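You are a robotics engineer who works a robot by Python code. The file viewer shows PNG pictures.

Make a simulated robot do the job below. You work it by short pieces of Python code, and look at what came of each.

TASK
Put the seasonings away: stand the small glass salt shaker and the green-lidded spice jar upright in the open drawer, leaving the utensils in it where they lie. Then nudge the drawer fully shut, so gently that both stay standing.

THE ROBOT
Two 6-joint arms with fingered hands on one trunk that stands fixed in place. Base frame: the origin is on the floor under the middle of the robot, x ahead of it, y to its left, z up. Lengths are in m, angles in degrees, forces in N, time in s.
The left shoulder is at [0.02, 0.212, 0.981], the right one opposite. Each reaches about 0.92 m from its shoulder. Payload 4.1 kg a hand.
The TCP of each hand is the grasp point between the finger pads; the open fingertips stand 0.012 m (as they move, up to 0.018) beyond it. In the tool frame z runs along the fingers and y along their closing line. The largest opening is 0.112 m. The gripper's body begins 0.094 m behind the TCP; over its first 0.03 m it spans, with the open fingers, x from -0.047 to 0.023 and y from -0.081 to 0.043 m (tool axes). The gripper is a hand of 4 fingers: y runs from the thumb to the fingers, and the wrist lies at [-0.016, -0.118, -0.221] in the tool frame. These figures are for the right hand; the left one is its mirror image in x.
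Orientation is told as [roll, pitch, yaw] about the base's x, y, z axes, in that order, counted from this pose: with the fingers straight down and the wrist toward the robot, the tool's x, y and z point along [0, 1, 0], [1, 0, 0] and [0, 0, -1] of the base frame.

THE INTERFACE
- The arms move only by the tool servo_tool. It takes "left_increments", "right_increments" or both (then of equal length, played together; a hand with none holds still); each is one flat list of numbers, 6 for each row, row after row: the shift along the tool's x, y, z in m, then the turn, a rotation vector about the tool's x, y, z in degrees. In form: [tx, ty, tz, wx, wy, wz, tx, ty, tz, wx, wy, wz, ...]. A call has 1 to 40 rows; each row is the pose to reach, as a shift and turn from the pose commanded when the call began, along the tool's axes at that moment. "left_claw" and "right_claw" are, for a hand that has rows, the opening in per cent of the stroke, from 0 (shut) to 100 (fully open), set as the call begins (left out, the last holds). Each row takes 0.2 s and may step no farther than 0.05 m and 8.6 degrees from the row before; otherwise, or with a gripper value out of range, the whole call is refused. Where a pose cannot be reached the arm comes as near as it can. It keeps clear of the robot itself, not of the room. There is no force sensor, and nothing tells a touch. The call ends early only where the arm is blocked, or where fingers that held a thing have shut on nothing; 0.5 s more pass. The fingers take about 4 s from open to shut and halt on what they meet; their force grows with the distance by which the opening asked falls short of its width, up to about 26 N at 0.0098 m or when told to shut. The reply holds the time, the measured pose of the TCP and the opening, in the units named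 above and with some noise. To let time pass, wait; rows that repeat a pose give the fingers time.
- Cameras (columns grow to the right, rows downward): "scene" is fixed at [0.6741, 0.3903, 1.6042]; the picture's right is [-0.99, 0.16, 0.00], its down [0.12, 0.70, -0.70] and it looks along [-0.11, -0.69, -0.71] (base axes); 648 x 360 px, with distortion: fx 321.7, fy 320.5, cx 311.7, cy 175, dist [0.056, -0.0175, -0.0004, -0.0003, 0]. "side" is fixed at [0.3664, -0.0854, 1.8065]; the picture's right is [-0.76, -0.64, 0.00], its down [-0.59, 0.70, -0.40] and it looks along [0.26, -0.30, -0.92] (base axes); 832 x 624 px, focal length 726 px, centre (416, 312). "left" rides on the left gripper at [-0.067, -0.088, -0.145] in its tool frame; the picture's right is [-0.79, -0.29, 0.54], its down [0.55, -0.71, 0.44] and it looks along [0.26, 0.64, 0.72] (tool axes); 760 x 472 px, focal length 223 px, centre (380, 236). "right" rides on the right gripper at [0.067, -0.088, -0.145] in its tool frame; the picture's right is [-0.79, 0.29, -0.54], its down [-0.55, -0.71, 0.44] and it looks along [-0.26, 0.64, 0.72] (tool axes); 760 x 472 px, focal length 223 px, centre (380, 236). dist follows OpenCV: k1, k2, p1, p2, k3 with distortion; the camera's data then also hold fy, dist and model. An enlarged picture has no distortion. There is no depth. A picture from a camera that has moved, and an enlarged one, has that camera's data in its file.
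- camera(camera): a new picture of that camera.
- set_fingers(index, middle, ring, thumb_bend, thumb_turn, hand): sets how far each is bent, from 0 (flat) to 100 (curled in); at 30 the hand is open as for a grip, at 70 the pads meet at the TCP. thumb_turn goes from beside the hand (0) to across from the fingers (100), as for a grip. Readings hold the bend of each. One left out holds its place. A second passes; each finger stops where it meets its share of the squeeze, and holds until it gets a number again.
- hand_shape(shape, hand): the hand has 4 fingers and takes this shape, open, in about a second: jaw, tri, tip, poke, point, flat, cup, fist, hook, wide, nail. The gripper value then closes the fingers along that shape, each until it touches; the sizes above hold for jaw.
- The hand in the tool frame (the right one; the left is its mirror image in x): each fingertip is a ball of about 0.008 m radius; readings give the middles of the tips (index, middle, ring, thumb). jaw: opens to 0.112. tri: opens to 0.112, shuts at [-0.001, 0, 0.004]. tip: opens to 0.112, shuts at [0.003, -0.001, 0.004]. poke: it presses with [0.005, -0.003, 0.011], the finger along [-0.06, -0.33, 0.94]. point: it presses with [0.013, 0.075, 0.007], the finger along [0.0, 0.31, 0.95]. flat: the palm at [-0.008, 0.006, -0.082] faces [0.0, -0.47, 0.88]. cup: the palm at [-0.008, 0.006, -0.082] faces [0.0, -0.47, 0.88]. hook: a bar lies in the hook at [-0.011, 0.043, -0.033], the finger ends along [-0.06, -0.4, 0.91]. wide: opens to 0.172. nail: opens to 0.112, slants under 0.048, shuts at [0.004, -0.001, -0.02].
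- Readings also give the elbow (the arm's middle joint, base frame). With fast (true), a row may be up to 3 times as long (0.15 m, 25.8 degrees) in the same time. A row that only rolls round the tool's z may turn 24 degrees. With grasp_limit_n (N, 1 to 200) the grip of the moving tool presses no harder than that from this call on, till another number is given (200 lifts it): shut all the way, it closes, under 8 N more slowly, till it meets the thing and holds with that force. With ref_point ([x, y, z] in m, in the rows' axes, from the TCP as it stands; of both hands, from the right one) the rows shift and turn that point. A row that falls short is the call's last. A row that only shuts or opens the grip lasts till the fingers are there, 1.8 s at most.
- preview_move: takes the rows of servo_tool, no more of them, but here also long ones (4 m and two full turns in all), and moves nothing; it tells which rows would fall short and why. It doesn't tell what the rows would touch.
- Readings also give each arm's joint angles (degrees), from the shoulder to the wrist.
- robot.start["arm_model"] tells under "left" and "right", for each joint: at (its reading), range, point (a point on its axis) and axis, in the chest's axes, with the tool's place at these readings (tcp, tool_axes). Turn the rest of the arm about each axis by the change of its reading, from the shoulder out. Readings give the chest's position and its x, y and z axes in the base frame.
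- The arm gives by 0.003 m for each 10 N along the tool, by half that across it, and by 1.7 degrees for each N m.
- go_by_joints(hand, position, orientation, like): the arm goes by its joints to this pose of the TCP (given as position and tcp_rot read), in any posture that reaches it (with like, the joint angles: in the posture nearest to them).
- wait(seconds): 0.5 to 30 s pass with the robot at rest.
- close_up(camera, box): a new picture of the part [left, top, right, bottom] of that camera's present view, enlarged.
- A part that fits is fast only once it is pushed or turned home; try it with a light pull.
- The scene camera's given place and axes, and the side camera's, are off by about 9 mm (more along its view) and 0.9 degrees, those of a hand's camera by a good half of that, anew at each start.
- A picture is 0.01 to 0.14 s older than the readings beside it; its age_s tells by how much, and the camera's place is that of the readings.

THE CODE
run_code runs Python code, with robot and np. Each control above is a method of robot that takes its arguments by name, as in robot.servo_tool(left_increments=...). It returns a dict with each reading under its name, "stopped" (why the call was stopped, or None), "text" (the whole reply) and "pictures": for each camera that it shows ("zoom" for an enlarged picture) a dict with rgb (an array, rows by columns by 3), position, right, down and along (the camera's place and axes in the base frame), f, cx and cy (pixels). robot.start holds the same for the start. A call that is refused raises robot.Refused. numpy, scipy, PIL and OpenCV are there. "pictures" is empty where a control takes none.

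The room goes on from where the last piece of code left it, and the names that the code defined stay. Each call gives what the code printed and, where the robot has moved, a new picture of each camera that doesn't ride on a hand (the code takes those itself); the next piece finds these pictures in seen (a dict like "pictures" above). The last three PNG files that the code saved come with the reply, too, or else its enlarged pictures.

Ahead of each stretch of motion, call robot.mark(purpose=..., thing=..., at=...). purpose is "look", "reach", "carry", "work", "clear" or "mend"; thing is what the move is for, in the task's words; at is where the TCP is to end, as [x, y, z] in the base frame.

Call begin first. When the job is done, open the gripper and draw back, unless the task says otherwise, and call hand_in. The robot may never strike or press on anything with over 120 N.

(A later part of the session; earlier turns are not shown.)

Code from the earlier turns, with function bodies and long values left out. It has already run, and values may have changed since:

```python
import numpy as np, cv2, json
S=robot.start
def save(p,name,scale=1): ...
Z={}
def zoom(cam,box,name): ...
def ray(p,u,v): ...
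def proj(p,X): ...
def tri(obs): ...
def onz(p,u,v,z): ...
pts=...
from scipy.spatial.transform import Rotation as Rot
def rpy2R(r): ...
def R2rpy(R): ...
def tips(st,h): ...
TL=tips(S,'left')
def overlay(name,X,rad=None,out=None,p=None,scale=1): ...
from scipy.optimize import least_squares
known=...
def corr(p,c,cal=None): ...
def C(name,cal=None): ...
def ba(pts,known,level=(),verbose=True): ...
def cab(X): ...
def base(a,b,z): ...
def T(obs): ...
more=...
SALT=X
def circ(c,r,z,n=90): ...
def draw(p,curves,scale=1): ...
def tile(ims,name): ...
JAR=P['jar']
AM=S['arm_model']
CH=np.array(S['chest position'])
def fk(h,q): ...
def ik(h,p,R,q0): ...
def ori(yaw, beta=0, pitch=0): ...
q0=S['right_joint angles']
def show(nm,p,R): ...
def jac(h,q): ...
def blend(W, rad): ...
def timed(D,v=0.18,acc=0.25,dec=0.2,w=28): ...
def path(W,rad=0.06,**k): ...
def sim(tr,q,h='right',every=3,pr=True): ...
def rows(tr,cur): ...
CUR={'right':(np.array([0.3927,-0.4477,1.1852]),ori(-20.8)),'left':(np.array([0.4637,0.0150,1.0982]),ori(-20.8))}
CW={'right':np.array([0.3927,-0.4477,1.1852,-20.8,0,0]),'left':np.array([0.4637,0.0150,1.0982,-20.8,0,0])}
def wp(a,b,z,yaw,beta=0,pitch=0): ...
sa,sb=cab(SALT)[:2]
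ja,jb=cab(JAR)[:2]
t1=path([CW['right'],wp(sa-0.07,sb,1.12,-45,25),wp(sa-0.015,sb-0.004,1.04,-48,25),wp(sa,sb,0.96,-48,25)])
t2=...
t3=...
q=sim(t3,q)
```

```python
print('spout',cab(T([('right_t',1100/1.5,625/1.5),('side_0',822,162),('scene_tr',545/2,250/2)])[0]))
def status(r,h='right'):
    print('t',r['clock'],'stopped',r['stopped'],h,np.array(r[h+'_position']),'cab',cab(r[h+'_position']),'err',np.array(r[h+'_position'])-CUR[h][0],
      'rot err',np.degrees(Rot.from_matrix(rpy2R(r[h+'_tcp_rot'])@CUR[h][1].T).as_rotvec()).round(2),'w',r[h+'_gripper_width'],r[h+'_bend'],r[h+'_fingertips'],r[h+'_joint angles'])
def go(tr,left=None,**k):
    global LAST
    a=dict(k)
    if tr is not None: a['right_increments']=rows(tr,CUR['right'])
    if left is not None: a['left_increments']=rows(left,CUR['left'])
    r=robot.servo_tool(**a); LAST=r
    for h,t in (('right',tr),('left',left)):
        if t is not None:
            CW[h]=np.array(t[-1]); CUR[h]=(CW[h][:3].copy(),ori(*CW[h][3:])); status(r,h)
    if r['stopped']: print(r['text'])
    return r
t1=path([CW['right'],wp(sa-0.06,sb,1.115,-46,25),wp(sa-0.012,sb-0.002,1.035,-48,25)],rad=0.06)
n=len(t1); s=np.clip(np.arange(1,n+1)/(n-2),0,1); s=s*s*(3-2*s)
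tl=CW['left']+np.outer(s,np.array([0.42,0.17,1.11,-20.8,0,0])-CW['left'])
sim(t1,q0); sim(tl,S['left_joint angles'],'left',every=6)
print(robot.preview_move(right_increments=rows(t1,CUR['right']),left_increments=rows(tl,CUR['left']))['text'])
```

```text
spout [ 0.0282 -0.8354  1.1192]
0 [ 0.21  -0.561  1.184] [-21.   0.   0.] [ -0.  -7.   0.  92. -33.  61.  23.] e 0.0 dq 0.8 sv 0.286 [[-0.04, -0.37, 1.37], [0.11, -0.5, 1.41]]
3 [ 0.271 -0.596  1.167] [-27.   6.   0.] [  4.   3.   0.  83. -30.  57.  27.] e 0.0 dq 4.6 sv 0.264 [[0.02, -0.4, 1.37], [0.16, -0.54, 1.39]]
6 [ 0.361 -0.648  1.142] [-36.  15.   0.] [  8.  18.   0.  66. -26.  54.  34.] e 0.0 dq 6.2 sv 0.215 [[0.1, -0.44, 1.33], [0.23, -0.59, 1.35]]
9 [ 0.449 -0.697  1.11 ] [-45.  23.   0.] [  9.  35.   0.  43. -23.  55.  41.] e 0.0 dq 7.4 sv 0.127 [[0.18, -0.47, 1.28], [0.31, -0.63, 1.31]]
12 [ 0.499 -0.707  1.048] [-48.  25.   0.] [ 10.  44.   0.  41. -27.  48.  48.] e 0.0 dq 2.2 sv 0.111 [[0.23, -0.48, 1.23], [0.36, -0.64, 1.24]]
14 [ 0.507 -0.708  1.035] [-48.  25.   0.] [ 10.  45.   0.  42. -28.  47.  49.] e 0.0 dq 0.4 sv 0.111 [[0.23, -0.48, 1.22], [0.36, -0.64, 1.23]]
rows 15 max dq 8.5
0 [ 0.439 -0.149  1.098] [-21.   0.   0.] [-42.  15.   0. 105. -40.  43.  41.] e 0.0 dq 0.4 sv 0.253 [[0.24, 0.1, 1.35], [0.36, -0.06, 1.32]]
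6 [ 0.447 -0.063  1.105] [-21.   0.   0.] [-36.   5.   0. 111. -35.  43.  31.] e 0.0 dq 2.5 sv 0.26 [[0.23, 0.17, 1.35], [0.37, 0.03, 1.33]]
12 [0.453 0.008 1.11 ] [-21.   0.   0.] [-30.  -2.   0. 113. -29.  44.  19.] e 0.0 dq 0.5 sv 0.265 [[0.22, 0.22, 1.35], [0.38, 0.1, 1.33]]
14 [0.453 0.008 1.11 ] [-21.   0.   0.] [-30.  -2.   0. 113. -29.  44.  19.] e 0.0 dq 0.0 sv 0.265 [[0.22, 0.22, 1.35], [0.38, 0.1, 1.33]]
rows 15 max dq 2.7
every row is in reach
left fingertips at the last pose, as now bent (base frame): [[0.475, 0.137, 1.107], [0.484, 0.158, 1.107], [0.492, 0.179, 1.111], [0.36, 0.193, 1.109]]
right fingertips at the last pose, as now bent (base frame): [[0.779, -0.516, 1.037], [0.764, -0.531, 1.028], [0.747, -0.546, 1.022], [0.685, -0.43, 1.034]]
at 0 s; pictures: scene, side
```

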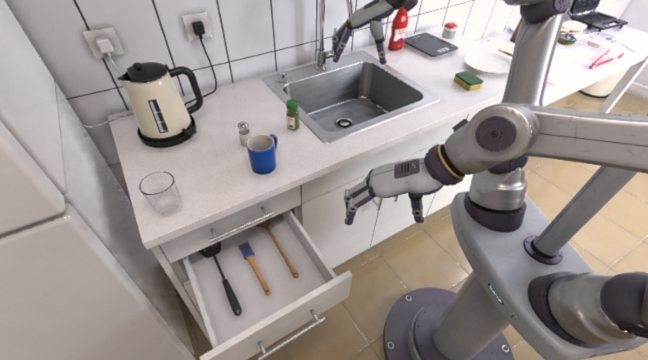

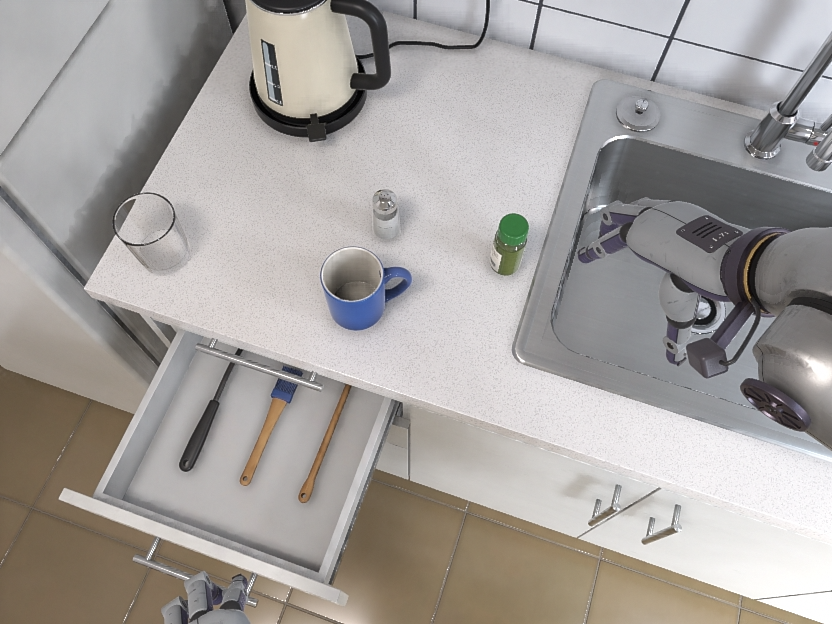

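```python
robot.mark(purpose='reach',thing='glass salt shaker',at=[float(SALT[0]),float(SALT[1]),0.96])
r=robot.hand_shape(shape='tri',hand='right'); status(r)
r=go(t1,left=tl,right_claw=65)
print(r['pictures'].keys())
def cam(c,name):
    p=robot.camera(camera=c)['pictures'][c]; Z[name]=p; return p
def zoomat(c,X,half,name):
    p=corr(robot.camera(camera=c)['pictures'][c],c); u,v=proj(p,X); H,W=p['rgb'].shape[:2]
    box=[max(0,u-half),max(0,v-half),min(W,u+half),min(H,v+half)]
    Z[name]=robot.close_up(camera=c,box=[int(round(b)) for b in box])['pictures']['zoom']; return C(name)
cam('right','right_1'); save(Z['right_1'],'right_1.png',1.5)
cs=[circ(SALT,0.0205,0.908),circ(SALT,0.0165,0.975),circ(SALT,0.0165,0.986),circ(SALT,0.0005,0.996)]
p=zoomat('right',np.r_[SALT[:2],1.0],70,'right_s1'); draw(p,cs+[tips(r,'right')],1.5).save('a.png')
```

```text
t 0.9 stopped None right [ 0.3928 -0.4478  1.1854] cab [ 0.2062 -0.5588  1.1854] err [ 0.0001 -0.0001  0.0002] rot err [ 0.06 -0.13  0.1 ] w 0.1119 [30.0, 30.0, 90.0, 30.0, 97.0] [[0.0117, 0.0632, 0.0038], [-0.0114, 0.0632, 0.0042], [-0.0266, -0.0179, -0.0371], [-0.0009, -0.0645, 0.0018]] [-0.6, -8.2, 0.0, 92.4, -33.4, 60.8, 22.2]
t 4.3 stopped None right [ 0.7275 -0.4761  1.0354] cab [ 0.5086 -0.7052  1.0354] err [0.0004 0.0029 0.0004] rot err [0.15 0.13 0.3 ] w 0.0746 [43.0, 44.0, 94.0, 43.0, 99.0] [[0.0094, 0.0441, 0.0041], [-0.0117, 0.0441, 0.0046], [-0.0266, -0.0207, -0.0455], [0.0, -0.0454, 0.0037]] [9.7, 45.2, 0.0, 41.0, -27.2, 47.3, 48.7]
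t 4.3 stopped None left [0.4205 0.1707 1.1103] cab [0.4537 0.0087 1.1103] err [0.0005 0.0007 0.0003] rot err [ 0.   0.  -0.1] w 0.1116 [30.0, 30.0, 30.0, 30.0, 97.0] [[-0.0118, 0.0633, 0.0038], [0.0115, 0.0645, 0.0039], [0.0336, 0.0646, 0.0003], [0.0004, -0.0643, 0.0019]] [-29.6, -2.1, 0.0, 113.0, -29.3, 44.2, 19.3]
dict_keys([])
at 4 s; pictures: scene, side, right_1.png, a.png
```

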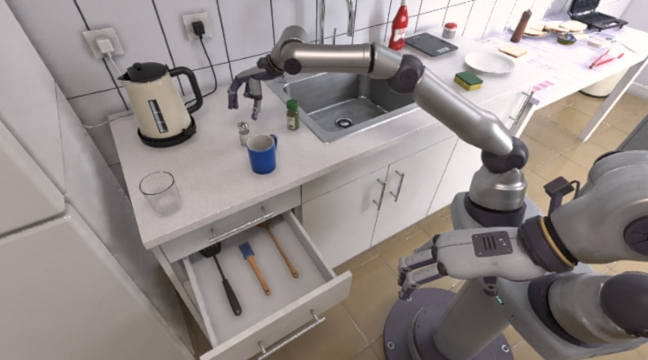

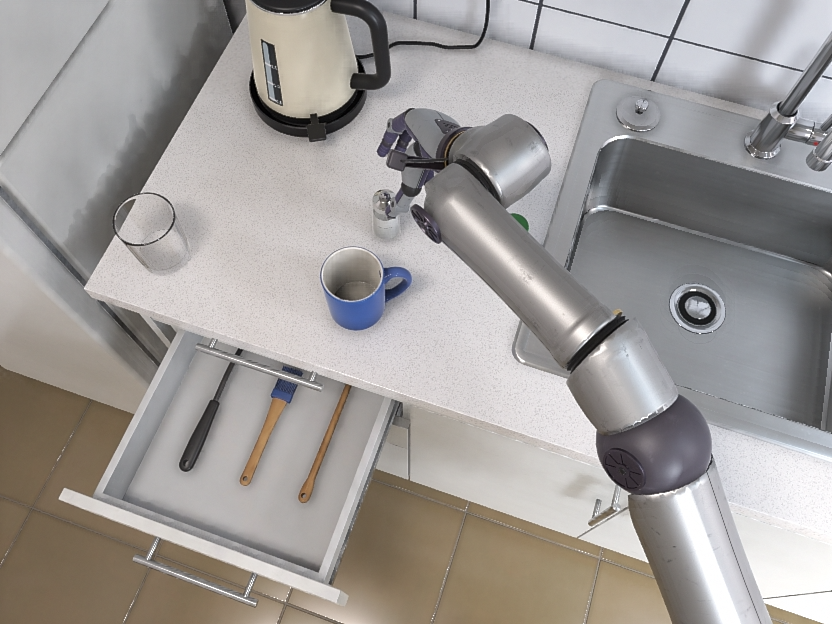

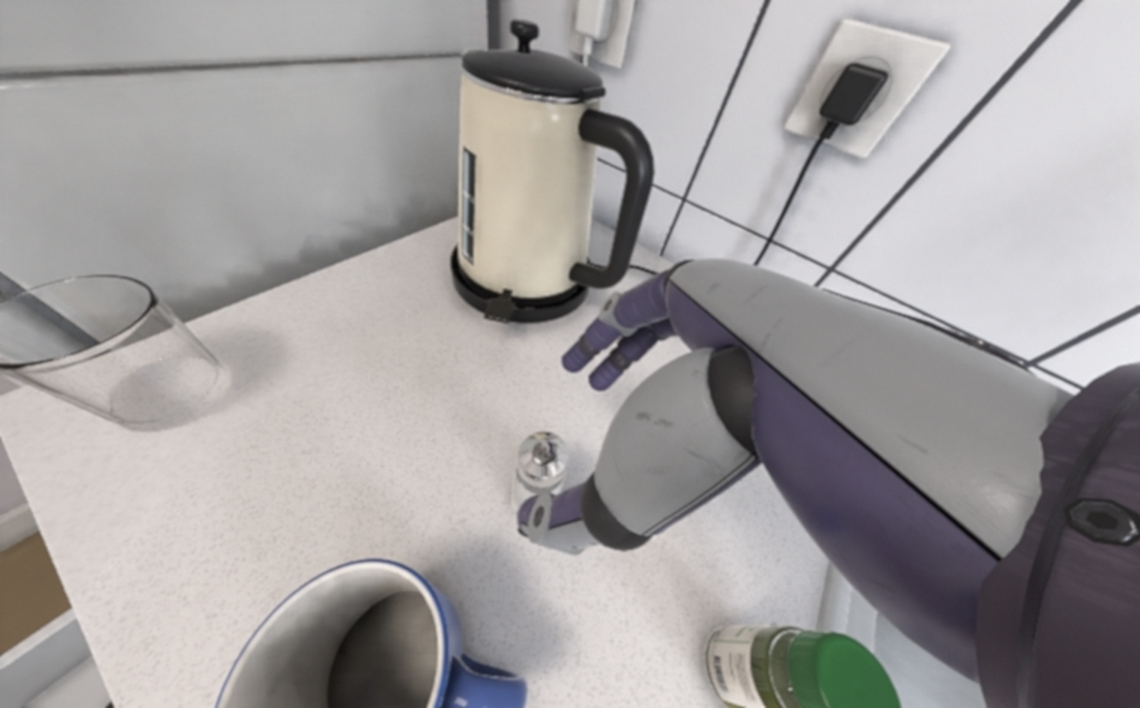

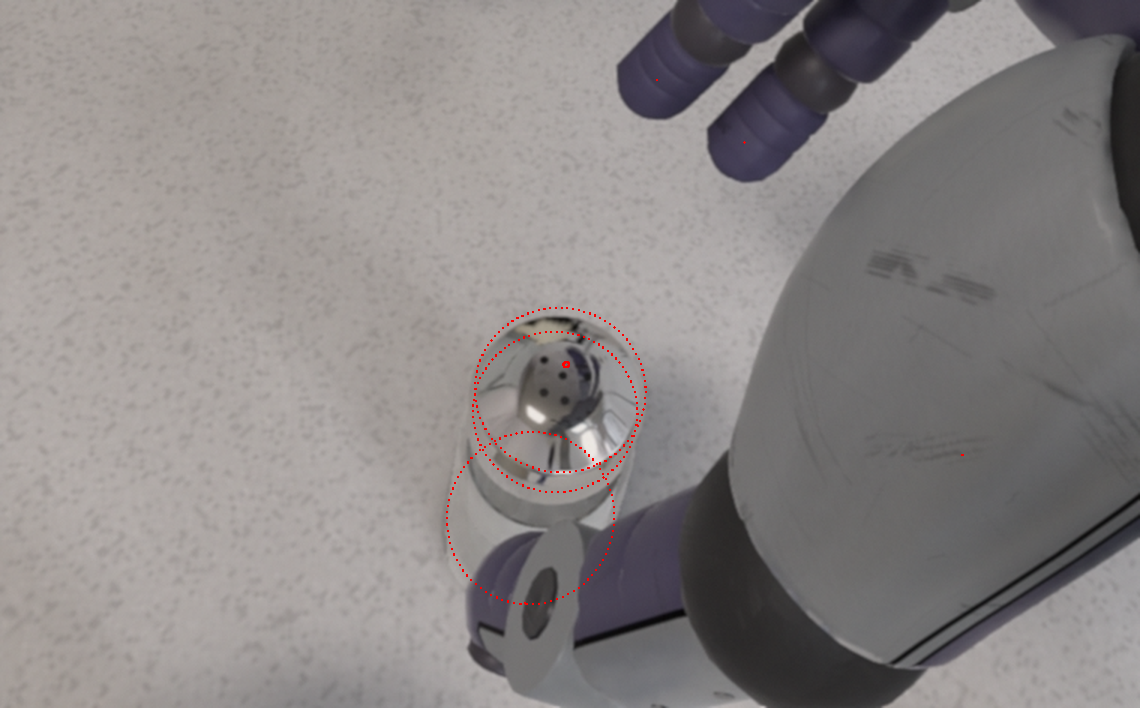

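```python
pts['salt']=[('side_salt',403,139.5),('scene_salt',310,70.5),('right_salt',453.5,113),('right_s1',563/1.5,375.5/1.5)]
for k in ('inTopFL','inTopFR','frontBotR','floorFL'): pts[k]=more[k]
for k in ('hl','hr','h2l','h2r'): pts[k]=[o for o in pts[k] if o[0]!='scene_dr']
Tn=tips(r,'right')
known+= [('right_s1',657/1.5,79/1.5,Tn[0]),('right_s1',747/1.5,142/1.5,Tn[1])]
P=ba(pts,known,level=[('Dlo','Dli','Dro'),('hl','hr'),('h2l','h2r'),('inTopFL','inTopFR')],verbose=False)
print()
for k in P: print(k,P[k],cab(P[k]))
def tcp_from_cam(c='right'):
    p=robot.camera(camera=c)['pictures'][c]; p0=S['pictures'][c]
    M=np.array([p['right'],p['down'],p['along']]).T; M0=np.array([p0['right'],p0['down'],p0['along']]).T
    return p['position']+M@M0.T@(np.array(S[c+'_position'])-p0['position'])
print(tcp_from_cam(),CUR['right'][0])
p=zoomat('scene',np.r_[SALT[:2],1.03],55,'scene_s1'); draw(p,[Tn],2).save('a.png')
```

```text
scene [ 0.0015 -0.0026  0.0241] [0.4219 0.5876 0.2158]
 side [-0.     -0.0034 -0.0021] [0.6217 0.4277 0.1234]
 left [-0.003   0.0015 -0.0028] [-0.3815  0.0251 -0.0323]
 right [ 0.0021 -0.0014  0.0051] [ 0.0599 -0.3625 -0.0535]
A [ 0.8118 -0.0489  0.6305] [ 0.7403 -0.3366  0.6305]
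B [ 0.7221 -0.093   0.6276] [ 0.6408 -0.3456  0.6276]
C [ 0.6318 -0.1346  0.6281] [ 0.5416 -0.352   0.6281]
Dlo [0.88   0.1026 0.7281] [ 0.8583 -0.2196  0.7281]
Dli [0.8862 0.0872 0.7281] [ 0.8586 -0.2362  0.7281]
Dro [ 0.4747 -0.0537  0.7282] [ 0.4239 -0.2203  0.7282]
counter [ 0.9945 -0.1331  0.907 ] [ 0.8808 -0.4806  0.907 ]
jar [ 0.5737 -0.5367  1.0116] [ 0.3433 -0.7066  1.0116]
salt [ 0.7365 -0.4716  0.9964] [ 0.5186 -0.7042  0.9964]
mug [ 0.6887 -0.3547  1.0038] [ 0.5159 -0.5779  1.0038]
hl [0.7559 0.0983 0.6592] [ 0.741  -0.1791  0.6592]
hr [0.5709 0.0252 0.6591] [ 0.542  -0.1811  0.6591]
h2l [ 0.8639 -0.183   0.8042] [ 0.741  -0.4805  0.8042]
h2r [ 0.6782 -0.2554  0.8041] [ 0.5416 -0.4814  0.8041]
inTopFL [0.8508 0.0602 0.6967] [ 0.8159 -0.2487  0.6967]
inTopFR [ 0.525  -0.0655  0.6967] [ 0.4667 -0.2493  0.6967]
frontBotR [ 0.4731 -0.0526  0.5849] [ 0.4228 -0.2186  0.5849]
floorFL [0.8495 0.0597 0.619 ] [ 0.8144 -0.2487  0.619 ]
[ 0.7272 -0.4757  1.0361] [ 0.7271 -0.479   1.035 ]
at 4 s; pictures: a.png
```

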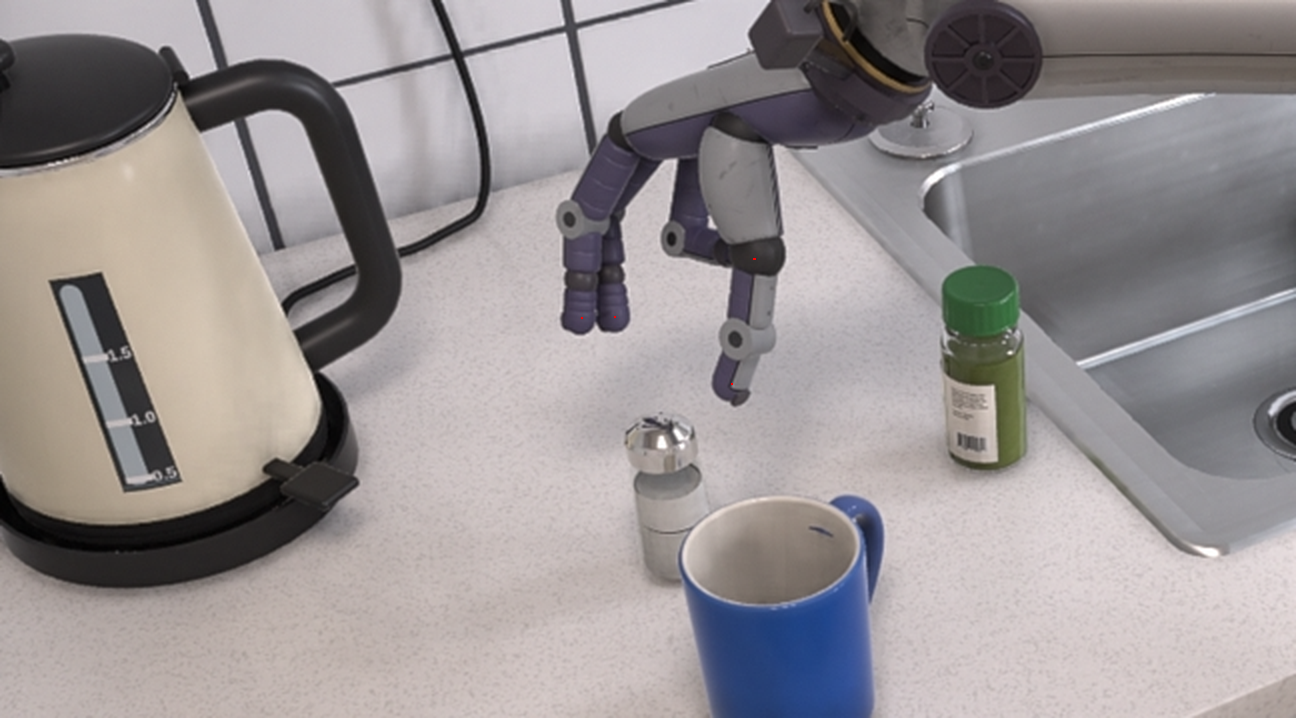

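```python
SALT=np.array([0.7367,-0.4717,0.9964]); sa,sb=cab(SALT)[:2]
def resync(r,h='right',rot=0.5):
    Rm=rpy2R(r[h+'_tcp_rot']); Rc=CUR[h][1]
    Rn=Rot.from_rotvec(rot*Rot.from_matrix(Rm@Rc.T).as_rotvec()).as_matrix()@Rc
    CUR[h]=(np.array(r[h+'_position']),Rn); CW[h][:3]=r[h+'_position']
resync(r)
lean=ori(-48)[:,0]
G1=np.r_[(SALT-0.0008*lean)[:2],0.961,-48,25,0]
mid=G1.copy(); mid[2]=0.995
t=path([CW['right'],mid,G1],rad=0.02,v=0.1,acc=0.2,dec=0.12)
r=go(t,right_claw=55)
cs=[circ(SALT,0.0205,0.908),circ(SALT,0.0165,0.975),circ(SALT,0.0005,0.9964)]
Tn=tips(r,'right'); print((SALT*[1,1,0]+[0,0,0.957]-r['right_position'])@rpy2R(r['right_tcp_rot']))
p=zoomat('right',np.r_[SALT[:2],0.965],70,'right_s2'); draw(p,cs+[Tn],1.5).save('a.png')
p=zoomat('scene',np.r_[SALT[:2],0.98],35,'scene_s2'); draw(p,[Tn],2).save('b.png')
```

```text
t 6.4 stopped None right [ 0.7362 -0.4743  0.9609] cab [ 0.5173 -0.7066  0.9609] err [ 0.0001 -0.0021 -0.0001] rot err [ 0.01  0.14 -0.2 ] w 0.062 [47.0, 48.0, 94.0, 48.0, 100.0] [[0.0097, 0.0383, 0.0058], [-0.0107, 0.0398, 0.0039], [-0.0277, -0.0224, -0.0447], [-0.0003, -0.0388, 0.0038]] [12.1, 45.4, 0.0, 56.6, -35.3, 32.6, 59.0]
[ 0.0003 -0.0016  0.0044]
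at 6 s; pictures: scene, side, a.png, b.png
```

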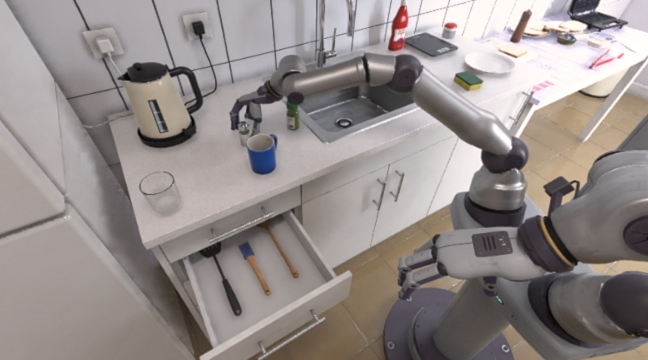

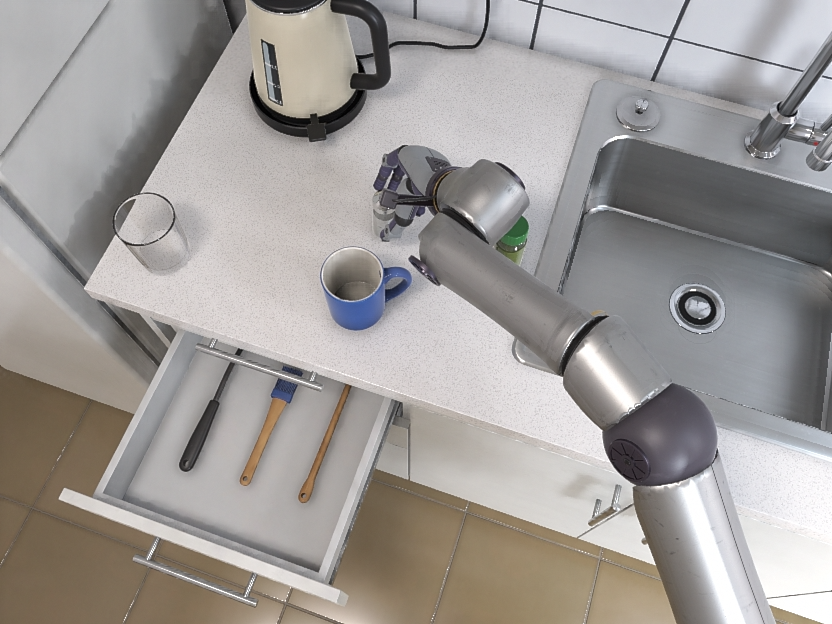

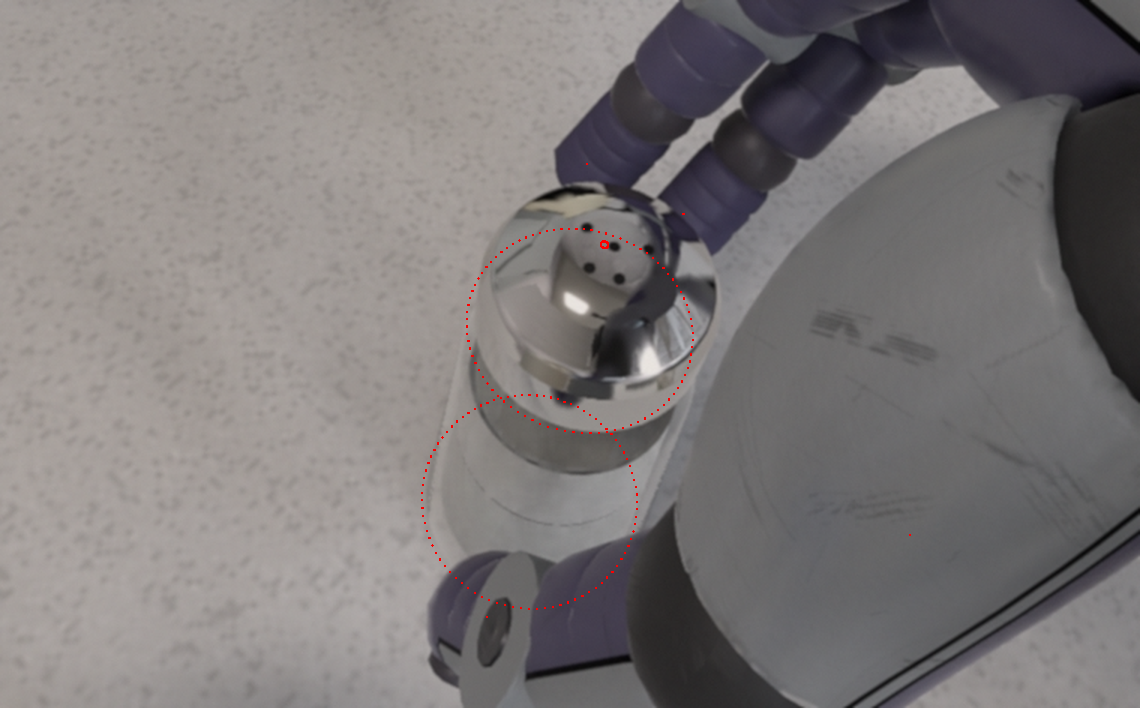

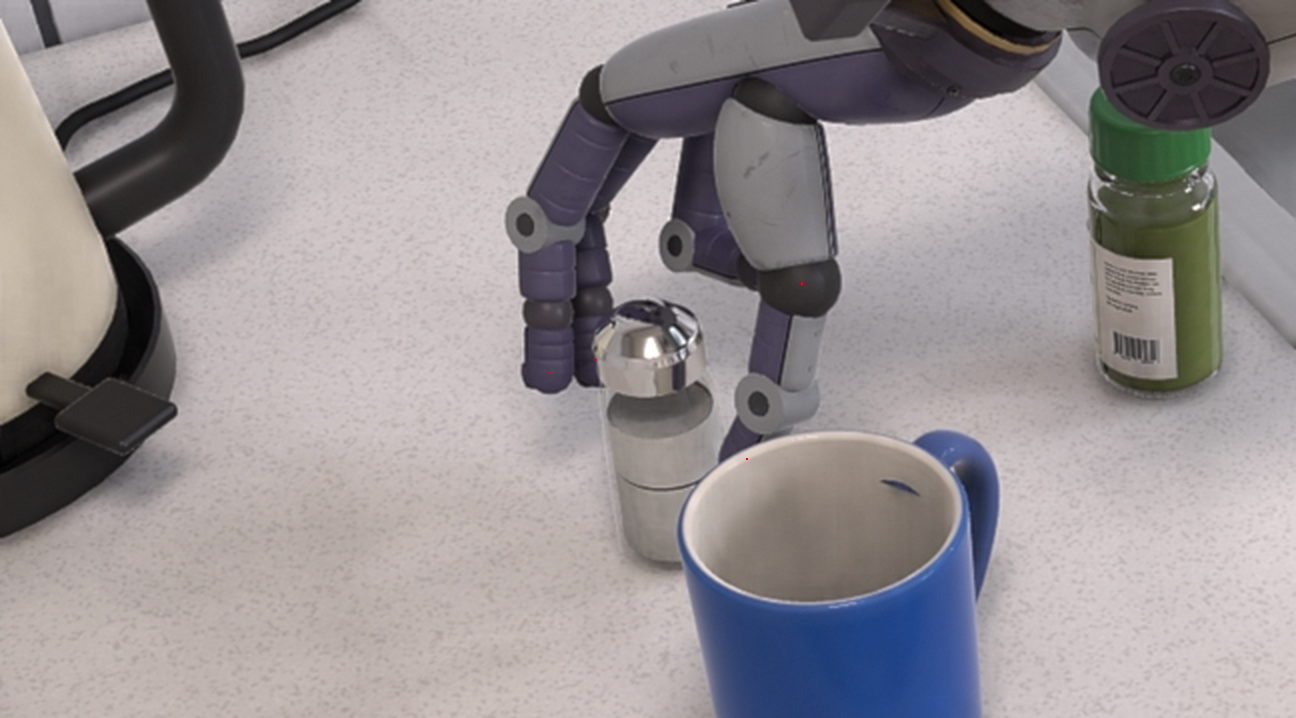

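```python
r=go([CW['right']],right_claw=0,grasp_limit_n=9)
Tn=tips(r,'right')
p=zoomat('right',np.r_[SALT[:2],0.965],70,'right_s3'); draw(p,cs+[Tn],1.5).save('a.png')
p=zoomat('scene',np.r_[SALT[:2],0.98],35,'scene_s3'); draw(p,[Tn],2).save('b.png')
print(r['text'])
```

```text
t 8.5 stopped None right [ 0.7362 -0.4743  0.961 ] cab [ 0.5173 -0.7066  0.961 ] err [ 0.0001 -0.0021  0.    ] rot err [ 0.01  0.14 -0.2 ] w 0.0301 [60.0, 61.0, 98.0, 58.0, 100.0] [[0.008, 0.0207, 0.0054], [-0.0111, 0.0212, 0.0045], [-0.0265, -0.022, -0.0549], [0.0003, -0.0266, 0.003]] [12.1, 45.3, 0.0, 56.6, -35.3, 32.6, 59.0]
clock: 8.5
left_position: [0.4205, 0.1706, 1.1102]
left_tcp_rot: [0.0, 0.0, -20.9]
left_gripper_width: 0.1116
left_shape: jaw
left_bend: [30.0, 30.0, 30.0, 30.0, 97.0]
left_fingertips: [[-0.0118, 0.0633, 0.0038], [0.0115, 0.0645, 0.0039], [0.0336, 0.0646, 0.0003], [0.0004, -0.0643, 0.0019]]
left_joint angles: [-29.6, -2.1, 0.0, 113.0, -29.3, 44.2, 19.4]
left_elbow: [0.0411, 0.3296, 1.3386]
right_position: [0.7362, -0.4743, 0.961]
right_tcp_rot: [24.9, 0.1, -48.2]
right_gripper_width: 0.0301
right_shape: tri
right_bend: [60.0, 61.0, 98.0, 58.0, 100.0]
right_fingertips: [[0.008, 0.0207, 0.0054], [-0.0111, 0.0212, 0.0045], [-0.0265, -0.022, -0.0549], [0.0003, -0.0266, 0.003]]
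right_joint angles: [12.1, 45.3, 0.0, 56.6, -35.3, 32.6, 59.0]
right_elbow: [0.3055, -0.3487, 1.1823]
right joints allow a turn about the tool's z of: [20.0, -10.0]
chest position: [0.0001, -0.0008, 0.9801]
chest axes: [[1.0, 0.0, 0.0], [0.0, 1.0, 0.0], [0.0, 0.0, 1.0]]
at 8 s; pictures: scene, side, a.png, b.png
```

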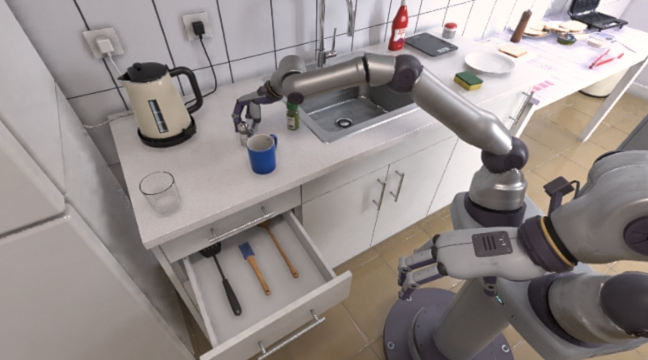

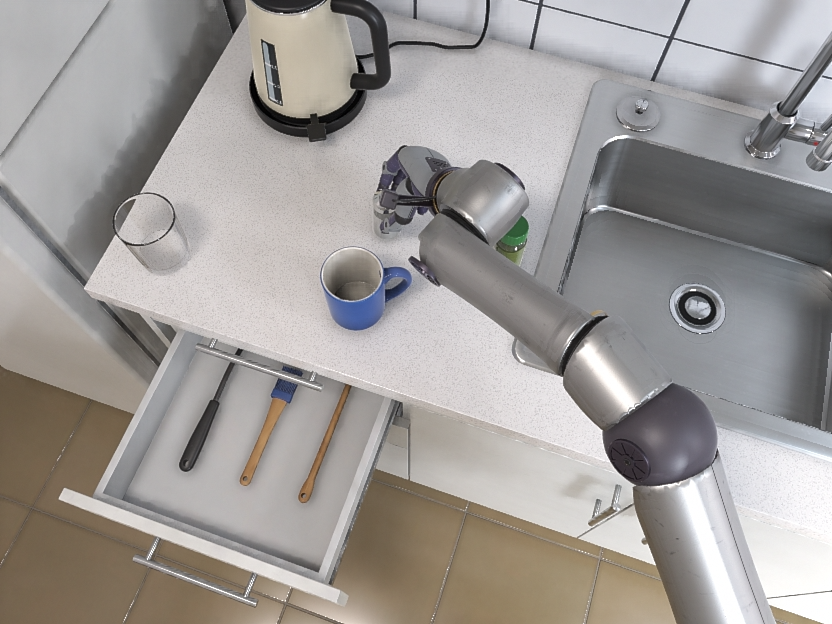

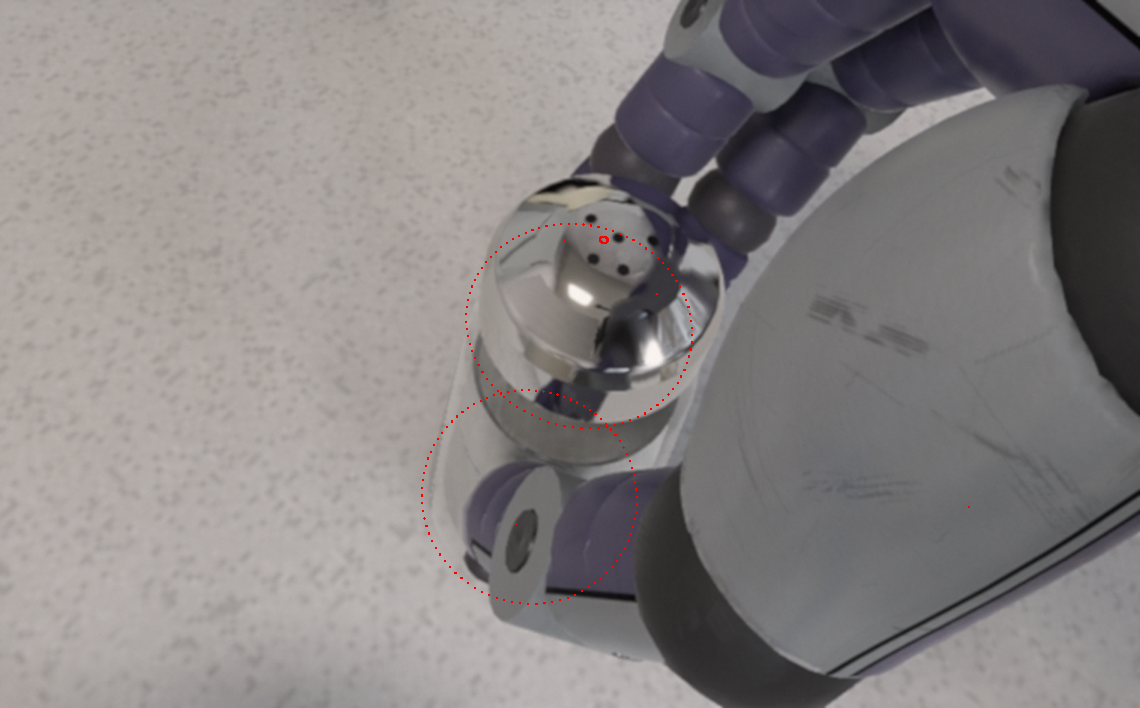

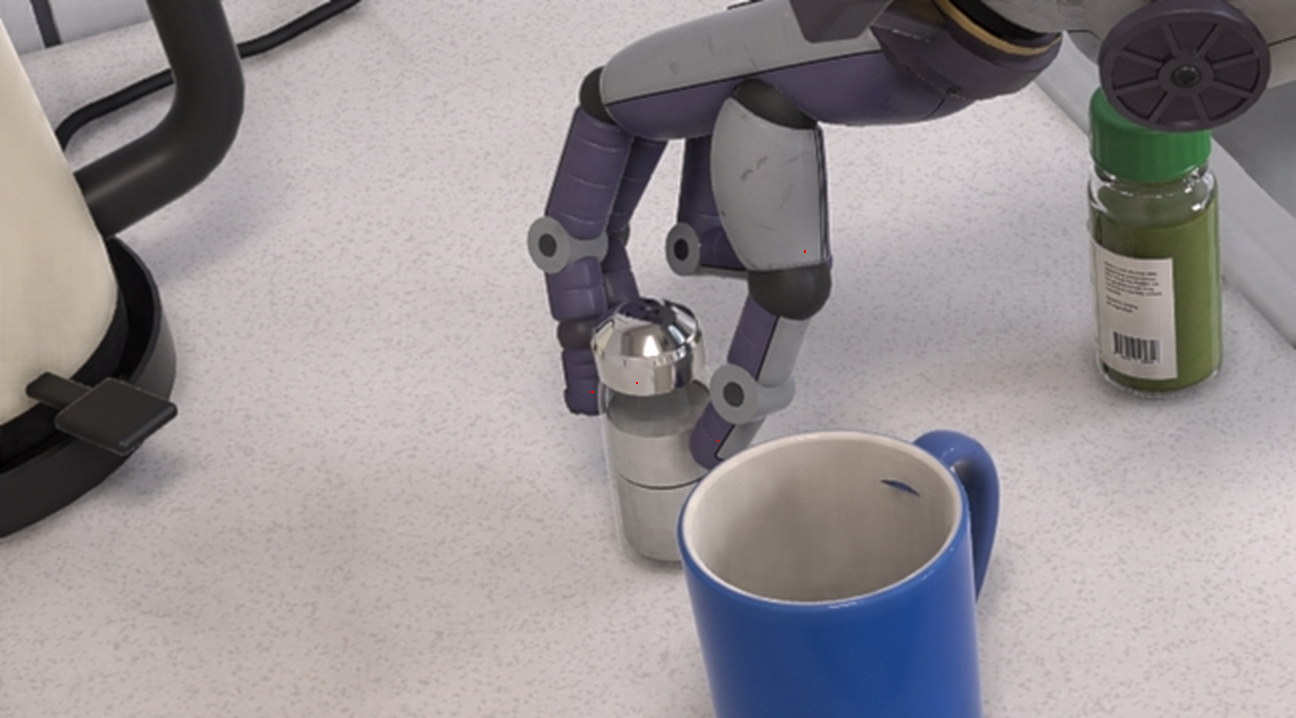

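```python
RG1=r; resync(r,rot=1)
def cyl_clear(p,rad,zlo,c,R,ztop):
    dh=np.linalg.norm(p[:2]-c[:2])-rad-R; dz=zlo-ztop
    return np.hypot(max(dh,0),max(dz,0)) if max(dh,dz)>0 else max(dh,dz)
MUG=P['mug']; MH=base(0.462,-0.608,0.995)
PL1=(0.693,-0.302)
W=[CW['right'],wp(sa-0.006,sb-0.002,1.01,-48,25),wp(sa-0.04,sb+0.005,1.10,-48,25),wp(0.65,-0.35,1.08,-33,25),wp(*PL1,0.85,-30,25),wp(*PL1,0.695,-30,25)]
D=blend(W,[0.02,0.045,0.11,0.08]); t2=timed(D,v=0.18,acc=0.2,dec=0.15)
print('shaker-mug',min(min(cyl_clear(w,0.021,w[2]-0.054,MUG,0.042,1.004),cyl_clear(w,0.021,w[2]-0.054,MH,0.022,0.995)) for w in D))
print('thumb-mug',min(min(cyl_clear(w[:3]+ori(*w[3:])@[0,-0.036,-0.02],0.013,w[2],c,R_,1.004) for c,R_ in((MUG,.042),(MH,.022))) for w in D))
q=sim(t2,r['right_joint angles'])
print(robot.preview_move(right_increments=rows(t2,CUR['right']))['text'])
```

```text
shaker-mug 0.032504310489010826
thumb-mug 0.038698350052293516
0 [ 0.517 -0.707  0.965] [-48.  25.   0.] [ 12.  45.   0.  56. -35.  33.  58.] e 0.0 dq 0.8 sv 0.128 [[0.24, -0.49, 1.19], [0.37, -0.64, 1.16]]
3 [ 0.508 -0.705  1.023] [-48.  25.   0.] [ 10.  44.   0.  47. -29.  43.  52.] e 0.0 dq 4.4 sv 0.126 [[0.23, -0.48, 1.22], [0.36, -0.63, 1.22]]
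6 [ 0.498 -0.661  1.098] [-46.  25.   0.] [  5.  37.   0.  48. -30.  50.  52.] e 0.0 dq 6.2 sv 0.137 [[0.21, -0.45, 1.27], [0.35, -0.59, 1.29]]
9 [ 0.545 -0.565  1.092] [-42.  25.   0.] [ -4.  34.   0.  62. -39.  45.  66.] e 0.0 dq 4.1 sv 0.169 [[0.22, -0.4, 1.28], [0.39, -0.51, 1.29]]
12 [ 0.592 -0.469  1.087] [-38.  25.   0.] [-13.  37.   0.  66. -45.  44.  75.] e 0.0 dq 2.8 sv 0.173 [[0.25, -0.35, 1.28], [0.44, -0.42, 1.28]]
15 [ 0.638 -0.378  1.062] [-34.  25.   0.] [-20.  43.   0.  66. -49.  43.  83.] e 0.0 dq 3.2 sv 0.166 [[0.28, -0.3, 1.26], [0.48, -0.34, 1.26]]
18 [ 0.67  -0.328  0.975] [-32.  25.   0.] [-20.  49.   0.  74. -63.  34.  99.] e 0.0 dq 6.6 sv 0.143 [[0.32, -0.28, 1.21], [0.51, -0.3, 1.17]]
21 [ 0.687 -0.309  0.872] [-30.  25.   0.] [-16.  57.   0.  80. -87.  26. 123.] e 0.0 dq 8.6 sv 0.123 [[0.34, -0.29, 1.14], [0.53, -0.28, 1.07]]
24 [ 0.693 -0.302  0.769] [-30.  25.   0.] [ -10.   67.    0.   79. -111.   24.  145.] e 0.0 dq 7.2 sv 0.138 [[0.36, -0.31, 1.06], [0.53, -0.28, 0.96]]
27 [ 0.693 -0.302  0.707] [-30.  25.   0.] [  -7.   73.    0.   76. -122.   24.  154.] e 0.0 dq 2.3 sv 0.152 [[0.37, -0.32, 1.01], [0.53, -0.28, 0.9]]
29 [ 0.693 -0.302  0.695] [-30.  25.   0.] [  -7.   75.    0.   75. -124.   24.  155.] e 0.0 dq 0.4 sv 0.154 [[0.37, -0.32, 1.0], [0.53, -0.28, 0.89]]
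rows 30 max dq 8.8
every row is in reach
right fingertips at the last pose, as now bent (base frame): [[0.778, -0.036, 0.694], [0.77, -0.052, 0.687], [0.712, -0.064, 0.733], [0.734, -0.02, 0.692]]
at 8 s; pictures: scene, side
```

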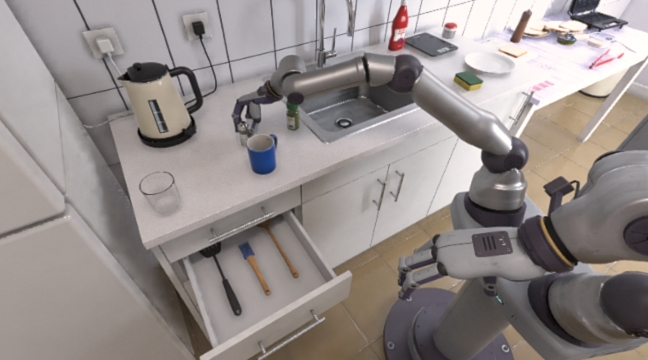

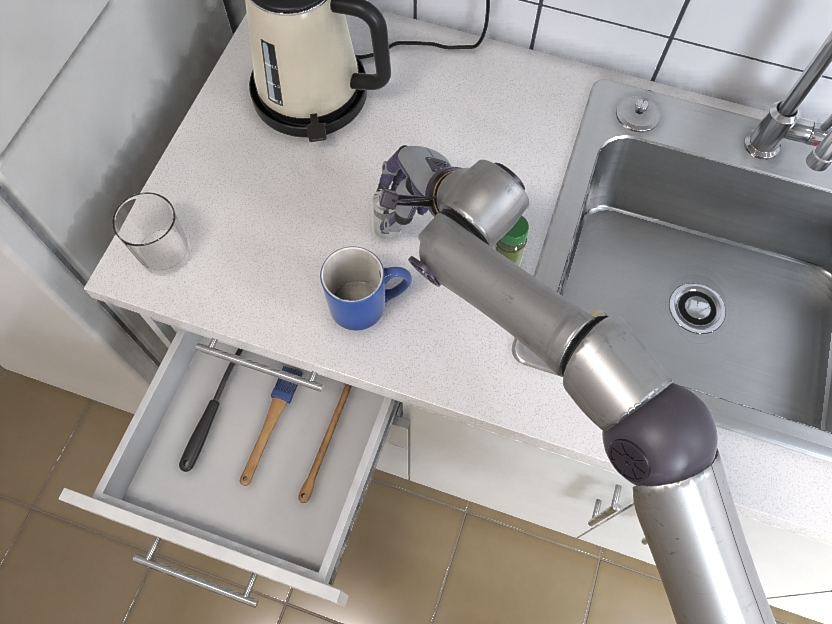

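```python
robot.mark(purpose='carry',thing='glass salt shaker',at=[float(x) for x in base(*PL1,0.672)])
r=go(t2)
Tn=tips(r,'right'); Rr=rpy2R(r['right_tcp_rot']); Rg=rpy2R(RG1['right_tcp_rot'])
def carried(X,r,g): return (np.asarray(X)-g['right_position'])@rpy2R(g['right_tcp_rot'])@rpy2R(r['right_tcp_rot']).T+r['right_position']
cs2=[carried(c,r,RG1) for c in cs]
ctr=base(*PL1,0.67)
p=zoomat('right',base(*PL1,0.70),110,'right_s4'); draw(p,cs2+[Tn],1.5).save('a.png')
p=zoomat('scene',ctr,35,'scene_s4'); draw(p,cs2+[Tn],2).save('b.png')
p=zoomat('left',ctr,40,'left_s4'); draw(p,cs2+[Tn],1.5).save('c.png')
```

```text
t 15.0 stopped None right [ 0.7545 -0.0336  0.6966] cab [ 0.6924 -0.3017  0.6966] err [-0.0007  0.      0.0016] rot err [-0.1  -0.17  0.3 ] w 0.0281 [60.0, 61.0, 100.0, 58.0, 100.0] [[0.008, 0.0207, 0.0054], [-0.0111, 0.0212, 0.0045], [-0.0286, -0.0236, -0.0625], [0.0003, -0.0266, 0.003]] [-6.7, 74.6, 0.0, 75.2, -124.7, 23.8, 155.8]
at 15 s; pictures: scene, side, a.png, b.png, c.png
```

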